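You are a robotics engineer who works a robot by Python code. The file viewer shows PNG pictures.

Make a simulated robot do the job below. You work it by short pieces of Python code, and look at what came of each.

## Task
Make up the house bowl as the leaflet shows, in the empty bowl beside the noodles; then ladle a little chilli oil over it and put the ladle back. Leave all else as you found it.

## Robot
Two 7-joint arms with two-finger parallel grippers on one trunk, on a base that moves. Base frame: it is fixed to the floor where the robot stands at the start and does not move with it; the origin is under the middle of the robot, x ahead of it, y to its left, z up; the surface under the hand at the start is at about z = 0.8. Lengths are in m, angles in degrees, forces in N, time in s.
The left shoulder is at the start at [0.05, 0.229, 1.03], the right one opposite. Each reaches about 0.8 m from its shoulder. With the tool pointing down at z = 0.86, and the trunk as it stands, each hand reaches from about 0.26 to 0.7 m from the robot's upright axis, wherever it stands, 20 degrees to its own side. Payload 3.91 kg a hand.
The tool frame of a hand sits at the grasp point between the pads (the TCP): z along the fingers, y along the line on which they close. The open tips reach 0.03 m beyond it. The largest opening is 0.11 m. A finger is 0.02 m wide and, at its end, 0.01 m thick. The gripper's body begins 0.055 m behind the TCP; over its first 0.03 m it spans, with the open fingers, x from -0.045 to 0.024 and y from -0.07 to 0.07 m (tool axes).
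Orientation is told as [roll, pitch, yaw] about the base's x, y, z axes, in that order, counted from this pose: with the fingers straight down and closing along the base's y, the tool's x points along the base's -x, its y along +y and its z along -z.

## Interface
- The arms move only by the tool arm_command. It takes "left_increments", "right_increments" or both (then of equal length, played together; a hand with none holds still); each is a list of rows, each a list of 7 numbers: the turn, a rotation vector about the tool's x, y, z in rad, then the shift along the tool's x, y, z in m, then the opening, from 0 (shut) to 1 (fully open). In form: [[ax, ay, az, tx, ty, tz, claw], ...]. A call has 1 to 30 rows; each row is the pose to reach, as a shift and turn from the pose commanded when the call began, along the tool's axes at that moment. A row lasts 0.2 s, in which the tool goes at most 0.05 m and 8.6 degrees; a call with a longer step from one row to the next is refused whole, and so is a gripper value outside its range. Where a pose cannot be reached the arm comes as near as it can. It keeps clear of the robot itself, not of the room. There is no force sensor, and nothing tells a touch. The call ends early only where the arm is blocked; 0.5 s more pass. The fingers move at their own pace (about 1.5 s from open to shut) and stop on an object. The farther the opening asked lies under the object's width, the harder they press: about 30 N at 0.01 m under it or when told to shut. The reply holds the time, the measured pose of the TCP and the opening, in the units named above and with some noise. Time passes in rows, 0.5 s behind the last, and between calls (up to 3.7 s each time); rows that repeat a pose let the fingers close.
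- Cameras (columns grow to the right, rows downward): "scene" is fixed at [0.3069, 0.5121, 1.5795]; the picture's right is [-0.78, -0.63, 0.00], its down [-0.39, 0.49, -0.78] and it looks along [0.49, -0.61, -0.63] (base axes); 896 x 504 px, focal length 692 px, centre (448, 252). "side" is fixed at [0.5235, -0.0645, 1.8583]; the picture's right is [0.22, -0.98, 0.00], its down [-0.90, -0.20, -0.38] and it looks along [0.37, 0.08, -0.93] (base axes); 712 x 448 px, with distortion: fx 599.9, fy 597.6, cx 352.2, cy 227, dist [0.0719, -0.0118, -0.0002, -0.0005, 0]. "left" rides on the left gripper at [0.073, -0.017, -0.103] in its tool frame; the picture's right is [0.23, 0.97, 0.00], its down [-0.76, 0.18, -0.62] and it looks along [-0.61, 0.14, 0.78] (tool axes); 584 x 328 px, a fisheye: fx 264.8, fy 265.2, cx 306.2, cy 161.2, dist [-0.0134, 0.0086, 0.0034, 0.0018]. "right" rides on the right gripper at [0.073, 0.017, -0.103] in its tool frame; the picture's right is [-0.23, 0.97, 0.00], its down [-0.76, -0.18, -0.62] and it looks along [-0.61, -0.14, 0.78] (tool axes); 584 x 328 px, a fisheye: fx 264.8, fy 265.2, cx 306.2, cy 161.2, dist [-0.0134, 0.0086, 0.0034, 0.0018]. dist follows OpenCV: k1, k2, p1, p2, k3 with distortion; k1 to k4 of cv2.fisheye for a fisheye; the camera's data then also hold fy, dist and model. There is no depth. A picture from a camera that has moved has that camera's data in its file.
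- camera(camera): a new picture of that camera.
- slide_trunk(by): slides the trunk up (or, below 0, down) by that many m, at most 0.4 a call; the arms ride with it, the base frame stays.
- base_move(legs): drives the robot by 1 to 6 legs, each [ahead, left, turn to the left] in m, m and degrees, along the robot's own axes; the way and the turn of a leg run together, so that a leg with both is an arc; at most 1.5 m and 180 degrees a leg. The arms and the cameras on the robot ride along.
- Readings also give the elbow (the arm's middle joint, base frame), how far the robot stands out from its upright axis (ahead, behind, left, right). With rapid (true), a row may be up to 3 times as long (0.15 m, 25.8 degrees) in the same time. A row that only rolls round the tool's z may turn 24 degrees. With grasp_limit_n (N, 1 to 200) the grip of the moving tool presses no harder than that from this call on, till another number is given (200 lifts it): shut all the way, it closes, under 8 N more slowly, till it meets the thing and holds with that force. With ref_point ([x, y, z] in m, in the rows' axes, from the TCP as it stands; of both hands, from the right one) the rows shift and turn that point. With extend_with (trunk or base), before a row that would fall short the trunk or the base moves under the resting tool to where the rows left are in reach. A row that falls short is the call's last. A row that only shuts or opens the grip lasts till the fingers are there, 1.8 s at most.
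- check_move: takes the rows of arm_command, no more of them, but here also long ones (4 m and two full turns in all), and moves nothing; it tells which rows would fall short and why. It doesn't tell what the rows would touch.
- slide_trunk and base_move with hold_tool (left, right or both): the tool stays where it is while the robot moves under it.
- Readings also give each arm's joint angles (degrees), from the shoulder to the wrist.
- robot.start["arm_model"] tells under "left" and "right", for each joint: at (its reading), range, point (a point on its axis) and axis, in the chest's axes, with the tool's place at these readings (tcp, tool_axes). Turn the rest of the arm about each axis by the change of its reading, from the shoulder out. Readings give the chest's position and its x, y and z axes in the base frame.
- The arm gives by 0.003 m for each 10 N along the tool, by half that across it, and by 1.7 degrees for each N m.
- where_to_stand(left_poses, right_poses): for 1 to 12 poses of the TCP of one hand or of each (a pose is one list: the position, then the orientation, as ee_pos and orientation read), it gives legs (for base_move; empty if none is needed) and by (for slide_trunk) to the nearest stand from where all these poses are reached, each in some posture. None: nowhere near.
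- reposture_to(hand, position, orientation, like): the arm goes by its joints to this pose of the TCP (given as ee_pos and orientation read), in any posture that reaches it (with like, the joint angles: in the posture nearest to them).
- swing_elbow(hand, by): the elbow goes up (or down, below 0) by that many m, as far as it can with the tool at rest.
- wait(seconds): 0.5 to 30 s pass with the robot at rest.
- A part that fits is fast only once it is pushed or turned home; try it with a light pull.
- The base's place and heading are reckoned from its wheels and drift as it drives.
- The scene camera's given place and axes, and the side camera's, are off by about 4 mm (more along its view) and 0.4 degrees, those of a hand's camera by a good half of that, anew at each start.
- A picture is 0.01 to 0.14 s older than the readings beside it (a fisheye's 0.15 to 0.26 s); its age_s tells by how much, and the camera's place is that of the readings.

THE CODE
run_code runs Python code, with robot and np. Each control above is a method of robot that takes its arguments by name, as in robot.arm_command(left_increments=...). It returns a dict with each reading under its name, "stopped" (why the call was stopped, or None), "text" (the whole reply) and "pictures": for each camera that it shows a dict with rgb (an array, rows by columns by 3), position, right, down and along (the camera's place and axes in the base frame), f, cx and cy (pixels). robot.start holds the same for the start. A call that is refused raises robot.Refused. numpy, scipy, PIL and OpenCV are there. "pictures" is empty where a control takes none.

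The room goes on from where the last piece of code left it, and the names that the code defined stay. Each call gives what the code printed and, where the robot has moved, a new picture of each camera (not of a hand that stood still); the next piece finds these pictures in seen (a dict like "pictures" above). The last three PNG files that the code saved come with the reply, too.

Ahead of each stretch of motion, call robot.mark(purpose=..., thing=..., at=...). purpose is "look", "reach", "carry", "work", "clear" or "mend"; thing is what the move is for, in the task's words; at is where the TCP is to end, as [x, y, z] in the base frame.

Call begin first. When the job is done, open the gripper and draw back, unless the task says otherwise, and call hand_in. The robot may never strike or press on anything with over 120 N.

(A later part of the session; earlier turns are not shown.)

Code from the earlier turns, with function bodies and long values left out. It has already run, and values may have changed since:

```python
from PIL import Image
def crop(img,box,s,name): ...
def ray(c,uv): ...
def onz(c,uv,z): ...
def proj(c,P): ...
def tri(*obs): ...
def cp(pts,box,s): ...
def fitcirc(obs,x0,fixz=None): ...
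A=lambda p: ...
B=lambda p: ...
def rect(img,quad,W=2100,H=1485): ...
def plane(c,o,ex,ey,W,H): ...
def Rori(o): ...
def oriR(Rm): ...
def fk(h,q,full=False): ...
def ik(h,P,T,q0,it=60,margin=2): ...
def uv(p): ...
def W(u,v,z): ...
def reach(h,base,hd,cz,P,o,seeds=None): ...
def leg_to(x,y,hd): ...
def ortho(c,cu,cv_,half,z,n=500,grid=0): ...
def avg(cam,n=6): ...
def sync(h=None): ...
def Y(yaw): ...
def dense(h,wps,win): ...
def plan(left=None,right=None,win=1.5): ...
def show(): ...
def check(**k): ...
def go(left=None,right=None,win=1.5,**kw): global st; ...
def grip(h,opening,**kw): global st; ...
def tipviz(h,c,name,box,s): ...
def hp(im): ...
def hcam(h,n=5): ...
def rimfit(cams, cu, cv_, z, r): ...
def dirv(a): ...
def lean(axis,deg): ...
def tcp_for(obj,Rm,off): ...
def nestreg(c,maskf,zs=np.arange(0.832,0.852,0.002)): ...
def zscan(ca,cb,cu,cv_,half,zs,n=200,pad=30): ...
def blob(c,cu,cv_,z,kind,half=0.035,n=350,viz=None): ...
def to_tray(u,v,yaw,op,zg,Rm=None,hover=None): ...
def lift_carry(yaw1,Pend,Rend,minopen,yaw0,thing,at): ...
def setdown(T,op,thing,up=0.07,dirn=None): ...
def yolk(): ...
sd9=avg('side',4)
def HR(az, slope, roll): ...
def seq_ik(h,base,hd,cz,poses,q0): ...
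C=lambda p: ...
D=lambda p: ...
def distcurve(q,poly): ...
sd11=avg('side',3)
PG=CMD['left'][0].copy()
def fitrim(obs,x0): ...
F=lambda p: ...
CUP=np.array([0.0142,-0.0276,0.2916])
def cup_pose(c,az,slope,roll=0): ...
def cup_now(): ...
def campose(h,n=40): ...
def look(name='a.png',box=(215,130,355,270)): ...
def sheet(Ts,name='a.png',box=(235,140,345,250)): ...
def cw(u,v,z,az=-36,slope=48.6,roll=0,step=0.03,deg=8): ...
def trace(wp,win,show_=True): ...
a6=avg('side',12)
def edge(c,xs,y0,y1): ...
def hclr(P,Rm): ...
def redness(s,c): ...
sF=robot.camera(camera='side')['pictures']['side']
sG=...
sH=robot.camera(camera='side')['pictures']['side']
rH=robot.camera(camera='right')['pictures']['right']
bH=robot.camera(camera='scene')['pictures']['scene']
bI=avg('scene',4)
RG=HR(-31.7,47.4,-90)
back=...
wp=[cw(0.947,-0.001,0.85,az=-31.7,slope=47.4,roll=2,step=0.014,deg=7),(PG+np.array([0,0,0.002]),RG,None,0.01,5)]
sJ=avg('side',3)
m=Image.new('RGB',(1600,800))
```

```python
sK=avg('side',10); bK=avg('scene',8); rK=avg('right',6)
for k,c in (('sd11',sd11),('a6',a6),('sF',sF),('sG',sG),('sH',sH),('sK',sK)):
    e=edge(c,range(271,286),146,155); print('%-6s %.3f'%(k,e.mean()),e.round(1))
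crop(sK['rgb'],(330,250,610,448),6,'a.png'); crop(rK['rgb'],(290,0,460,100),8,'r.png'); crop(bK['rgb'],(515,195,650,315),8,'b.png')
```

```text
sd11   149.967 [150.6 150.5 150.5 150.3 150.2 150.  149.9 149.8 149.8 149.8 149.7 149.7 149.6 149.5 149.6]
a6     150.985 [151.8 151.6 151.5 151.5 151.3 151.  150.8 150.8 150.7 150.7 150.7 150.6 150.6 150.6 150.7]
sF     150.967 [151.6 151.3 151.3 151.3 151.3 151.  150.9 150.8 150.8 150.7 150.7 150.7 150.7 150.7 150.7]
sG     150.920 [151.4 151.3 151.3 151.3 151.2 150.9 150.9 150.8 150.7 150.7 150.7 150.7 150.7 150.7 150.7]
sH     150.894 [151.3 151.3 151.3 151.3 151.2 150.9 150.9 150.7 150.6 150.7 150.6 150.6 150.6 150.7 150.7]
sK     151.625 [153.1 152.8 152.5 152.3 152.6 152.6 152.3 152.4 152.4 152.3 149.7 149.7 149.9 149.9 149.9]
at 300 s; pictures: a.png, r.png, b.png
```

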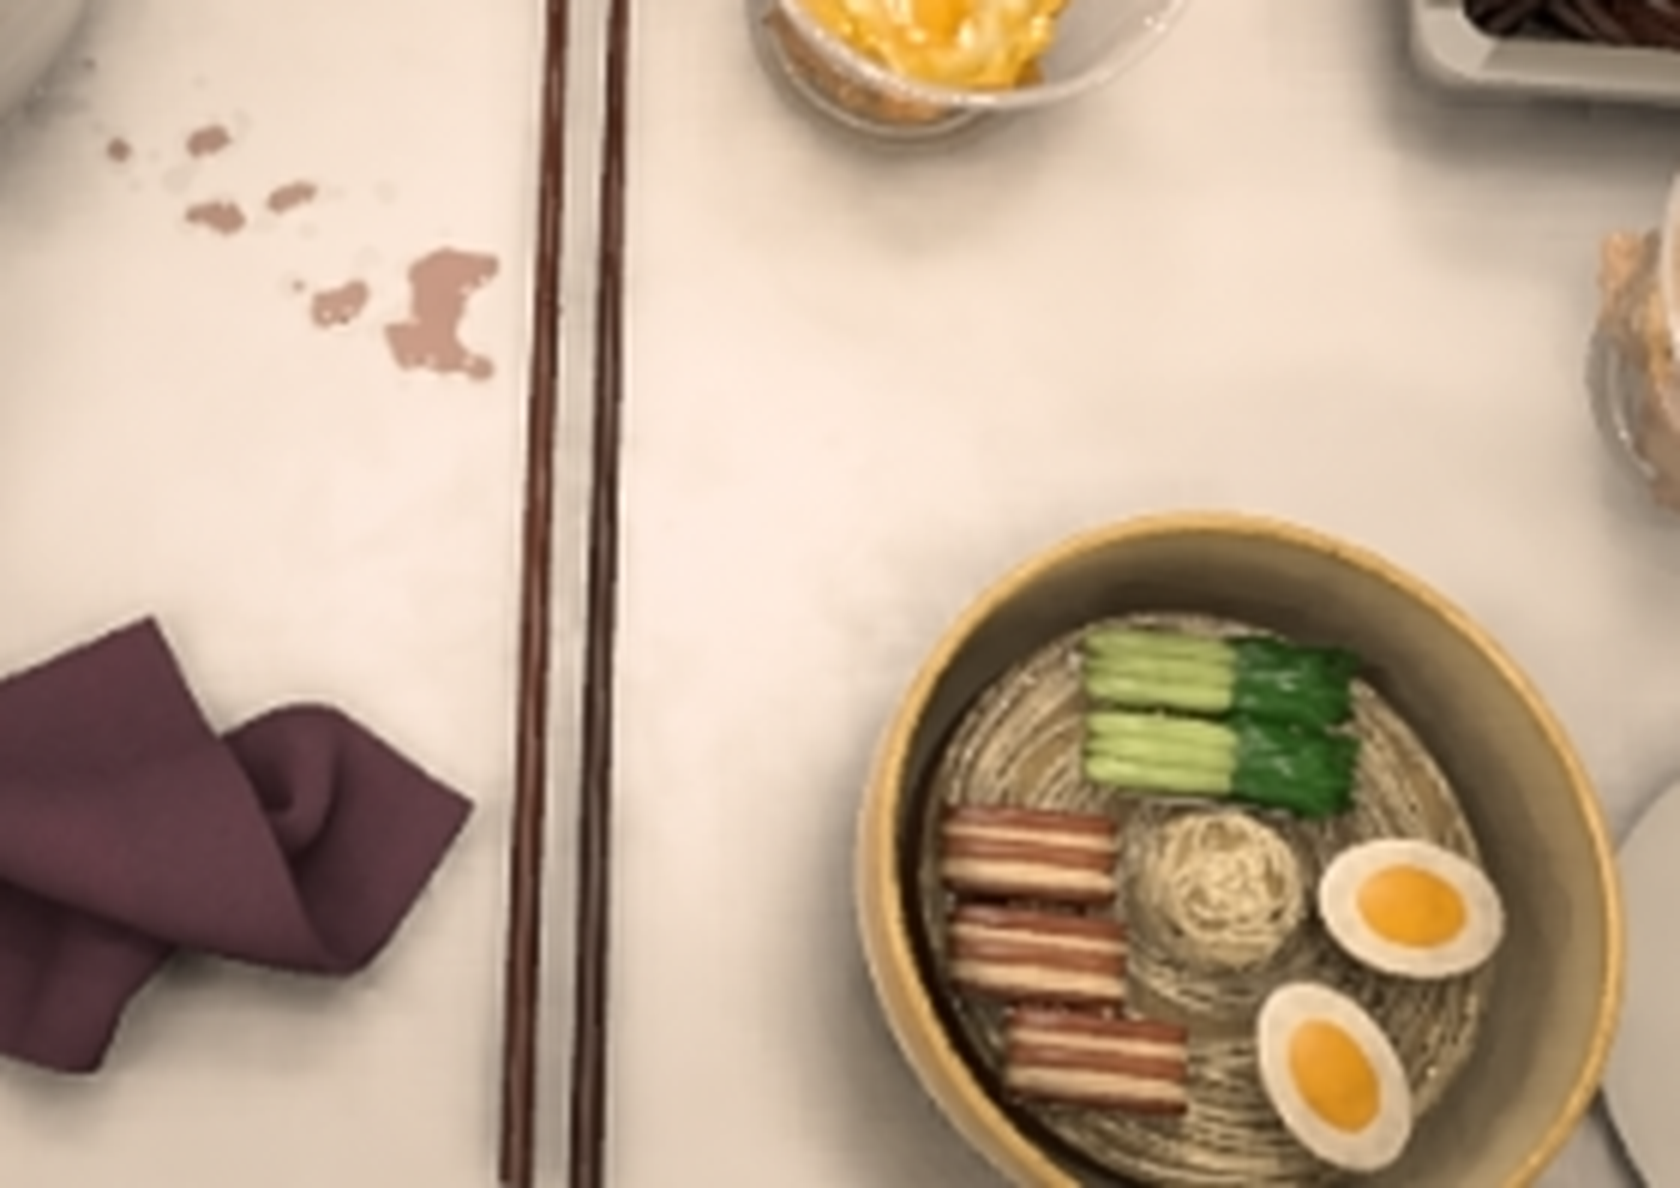

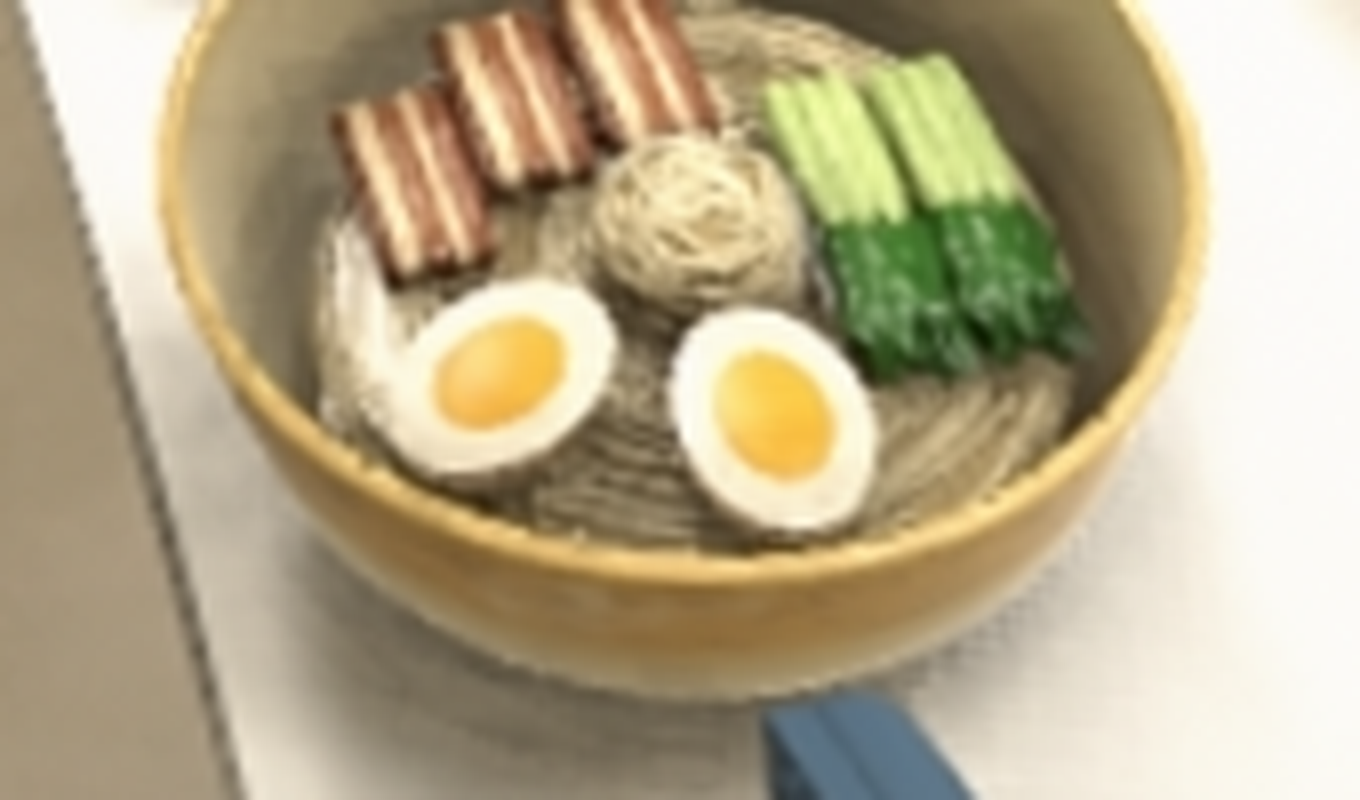

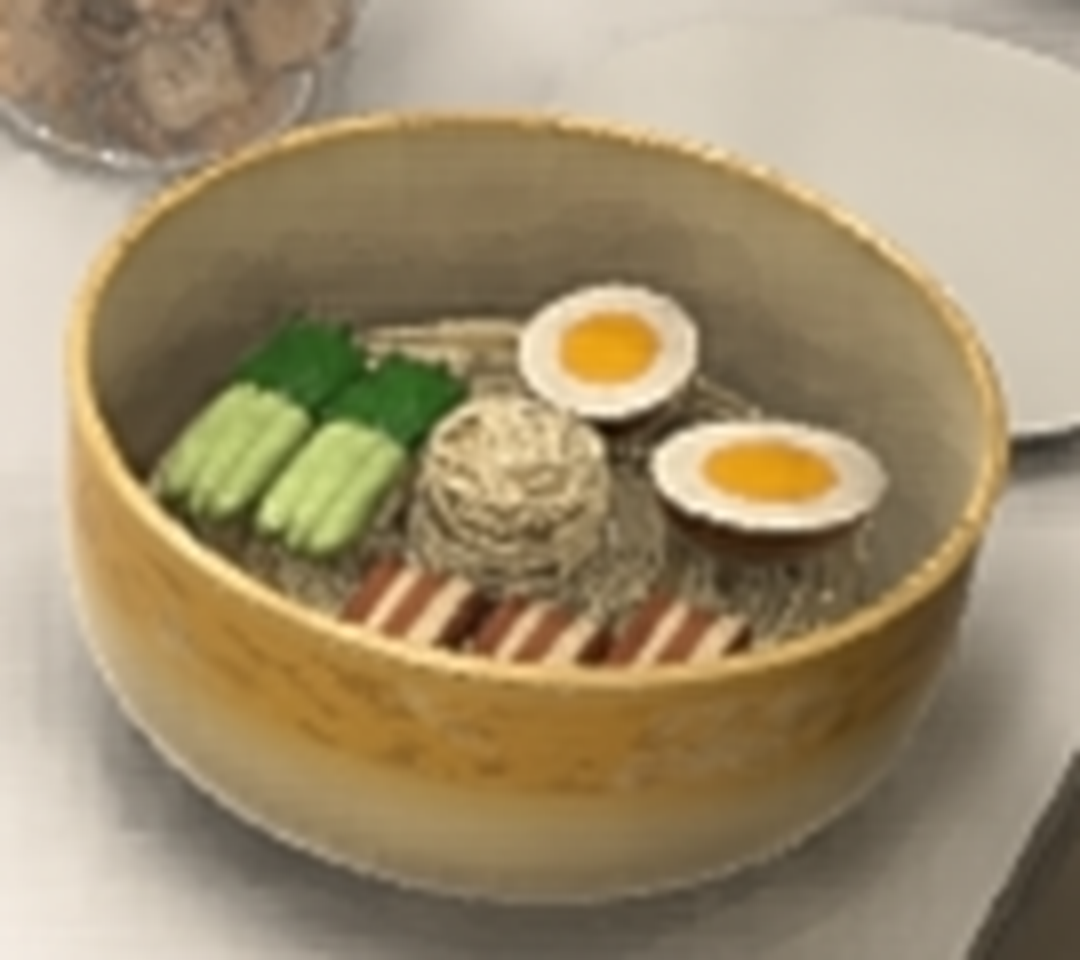

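```python
Pend=PG-0.15*RG[:,2]
robot.mark(purpose='clear',thing='ladle: let go of it in the pot and draw back',at=Pend.tolist())
grip('left',0.028)
go(left=[(PG-0.09*RG[:,2]+np.array([0,0,0.002]),RG,0.3,0.025),(Pend,RG,0.75,0.03)],win=1.5)
sL=avg('side',6); bL=avg('scene',4)
m=Image.new('RGB',(1600,800))
m.paste(Image.fromarray(sd9['rgb']).crop((130,110,370,350)).resize((800,800),Image.LANCZOS),(0,0))
m.paste(Image.fromarray(sL['rgb']).crop((130,110,370,350)).resize((800,800),Image.LANCZOS),(800,0)); m.save('a.png')
q=sL['rgb'][255:320,340:416].astype(float); mask=(q[...,0]/q[...,1]>1.2)
print('drip px',mask.sum(),'area cm2',mask.sum()*(1.09/600)**2*1e4/0.96)
```

```text
left uvz [0.7684 0.1259 1.0208] ori [-42.8, 0.2, 66.1] open 0.0279 err [-0.1  0.9 -0.6] q [77.7, 71.8, -86.3, 78.5, 112.6, -44.3, 52.8] elbow [0.361 0.208 1.206]
right uvz [ 0.5317 -0.6192  1.0671] ori [-5.3, 47.9, -89.5] open 0.0884 err [ 1.6  1.  -2.9] q [67.2, 95.0, -75.0, 115.5, -43.5, 69.0, -76.8] elbow [ 0.246 -0.848  1.238]
t 301.0 stopped None chest [0.2406, -0.2789, 1.2298]
left uvz [0.6807 0.1771 1.1295] ori [-42.9, -0.1, 66.3] open 0.0825 err [-1.1 -1.5 -0.3] q [85.0, 89.3, -77.8, 90.1, 113.5, -60.7, 54.3] elbow [0.273 0.23  1.23 ]
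right uvz [ 0.5318 -0.6192  1.067 ] ori [-5.3, 47.9, -89.5] open 0.0884 err [ 1.7  1.  -3. ] q [67.2, 95.0, -75.0, 115.5, -43.5, 69.0, -76.8] elbow [ 0.246 -0.848  1.238]
t 303.3 stopped None chest [0.2407, -0.2789, 1.2298]
drip px 307 area cm2 10.554013310185187
at 307 s; pictures: scene, left, side, a.png
```

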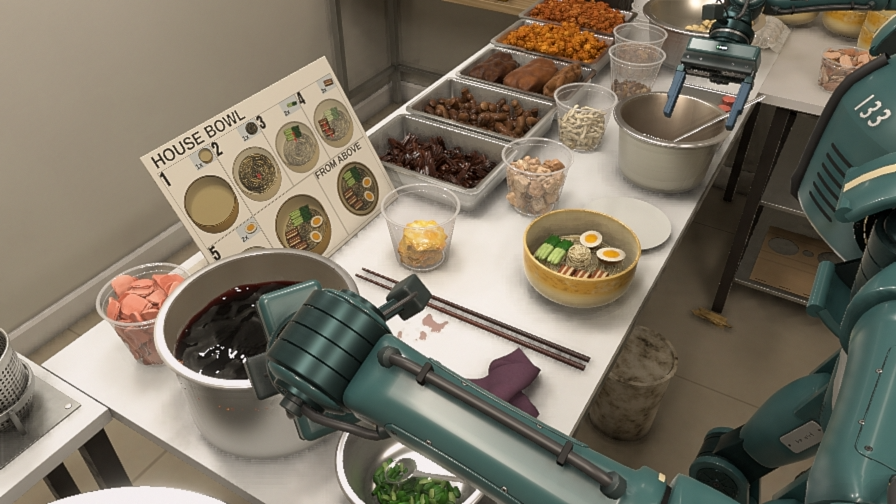

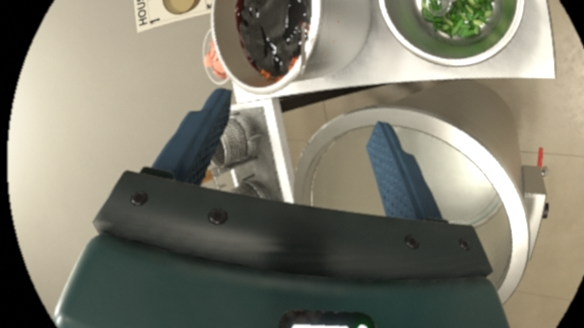

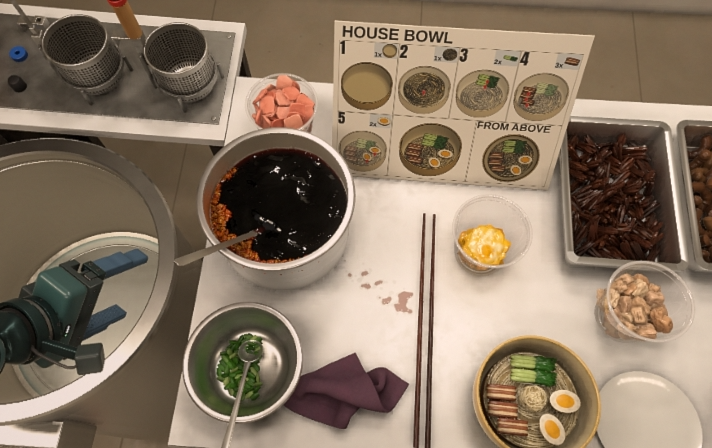

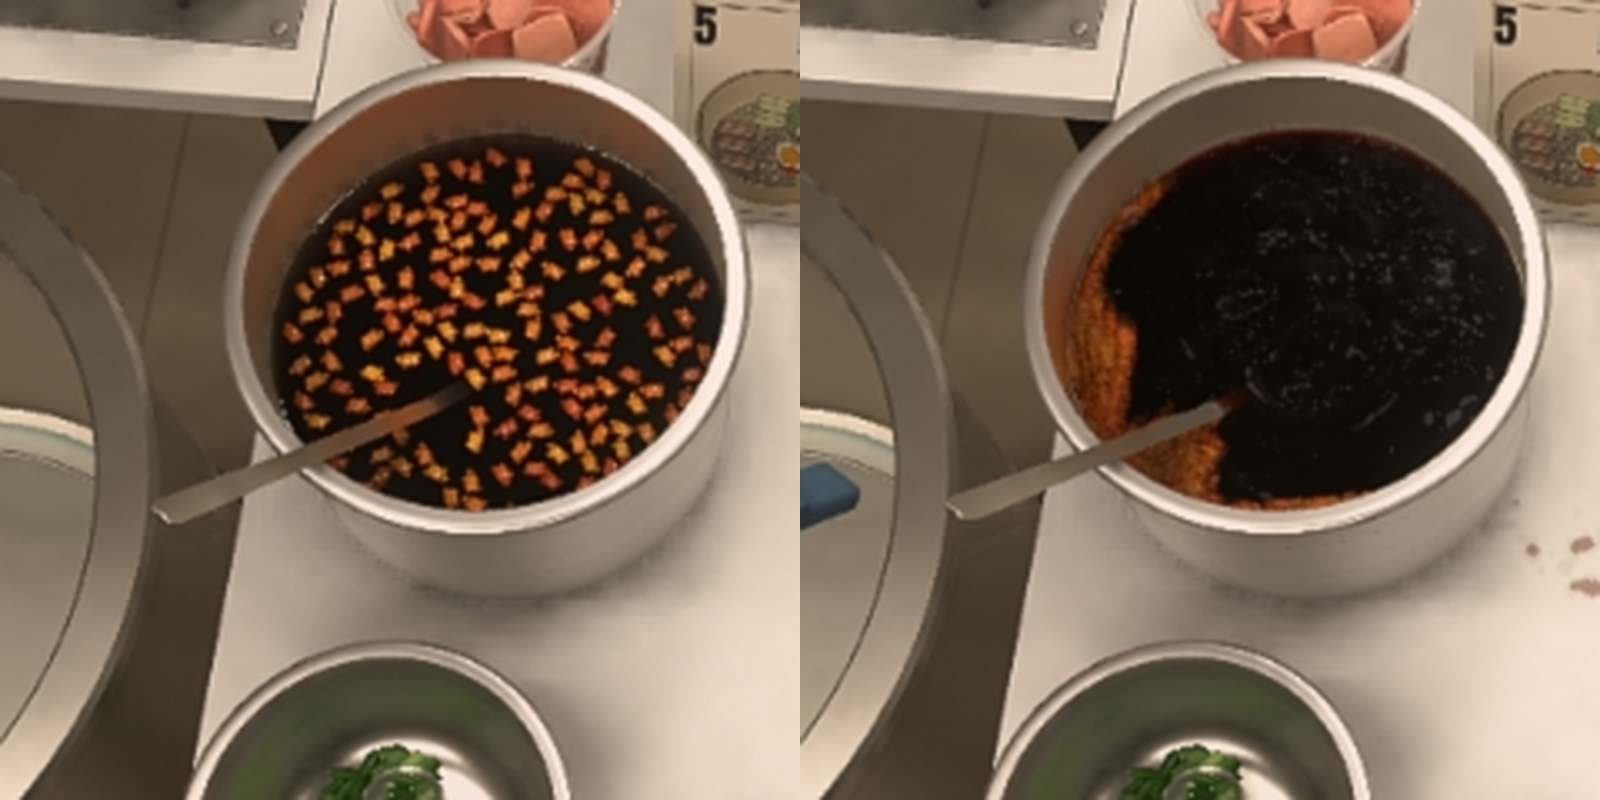

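```python
F=[]
for i in range(3):
    F.append((robot.camera(camera='side')['pictures']['side'],robot.camera(camera='scene')['pictures']['scene']))
m=Image.new('RGB',(1800,1200))
for i,(s_,c_) in enumerate(F):
    m.paste(Image.fromarray(s_['rgb']).crop((180,110,380,310)).resize((600,600),Image.LANCZOS),(600*i,0))
    m.paste(Image.fromarray(c_['rgb']).crop((130,245,350,465)).resize((600,600),Image.LANCZOS),(600*i,600))
m.save('a.png')
```

```text
at 313 s; pictures: a.png
```

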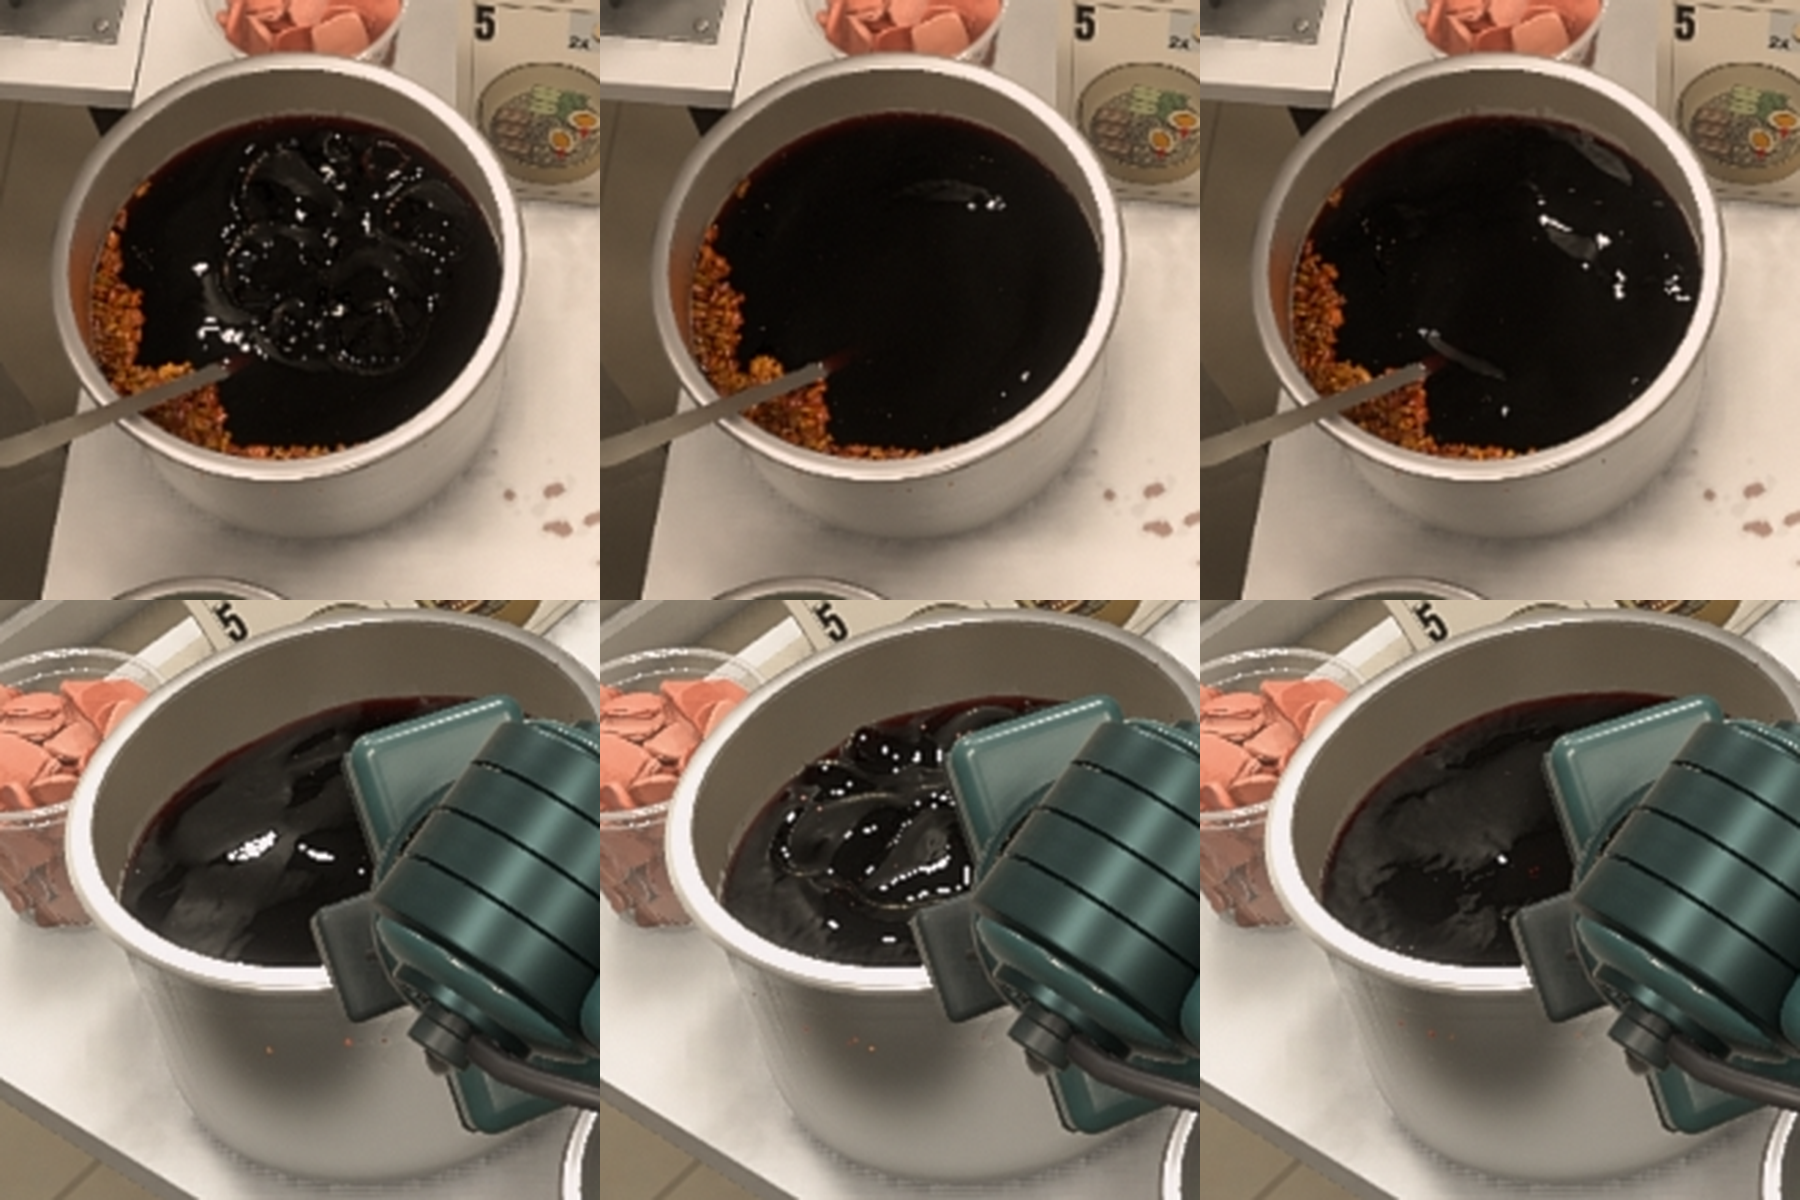

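Request:
hand_in()

```text
Handed in.
```

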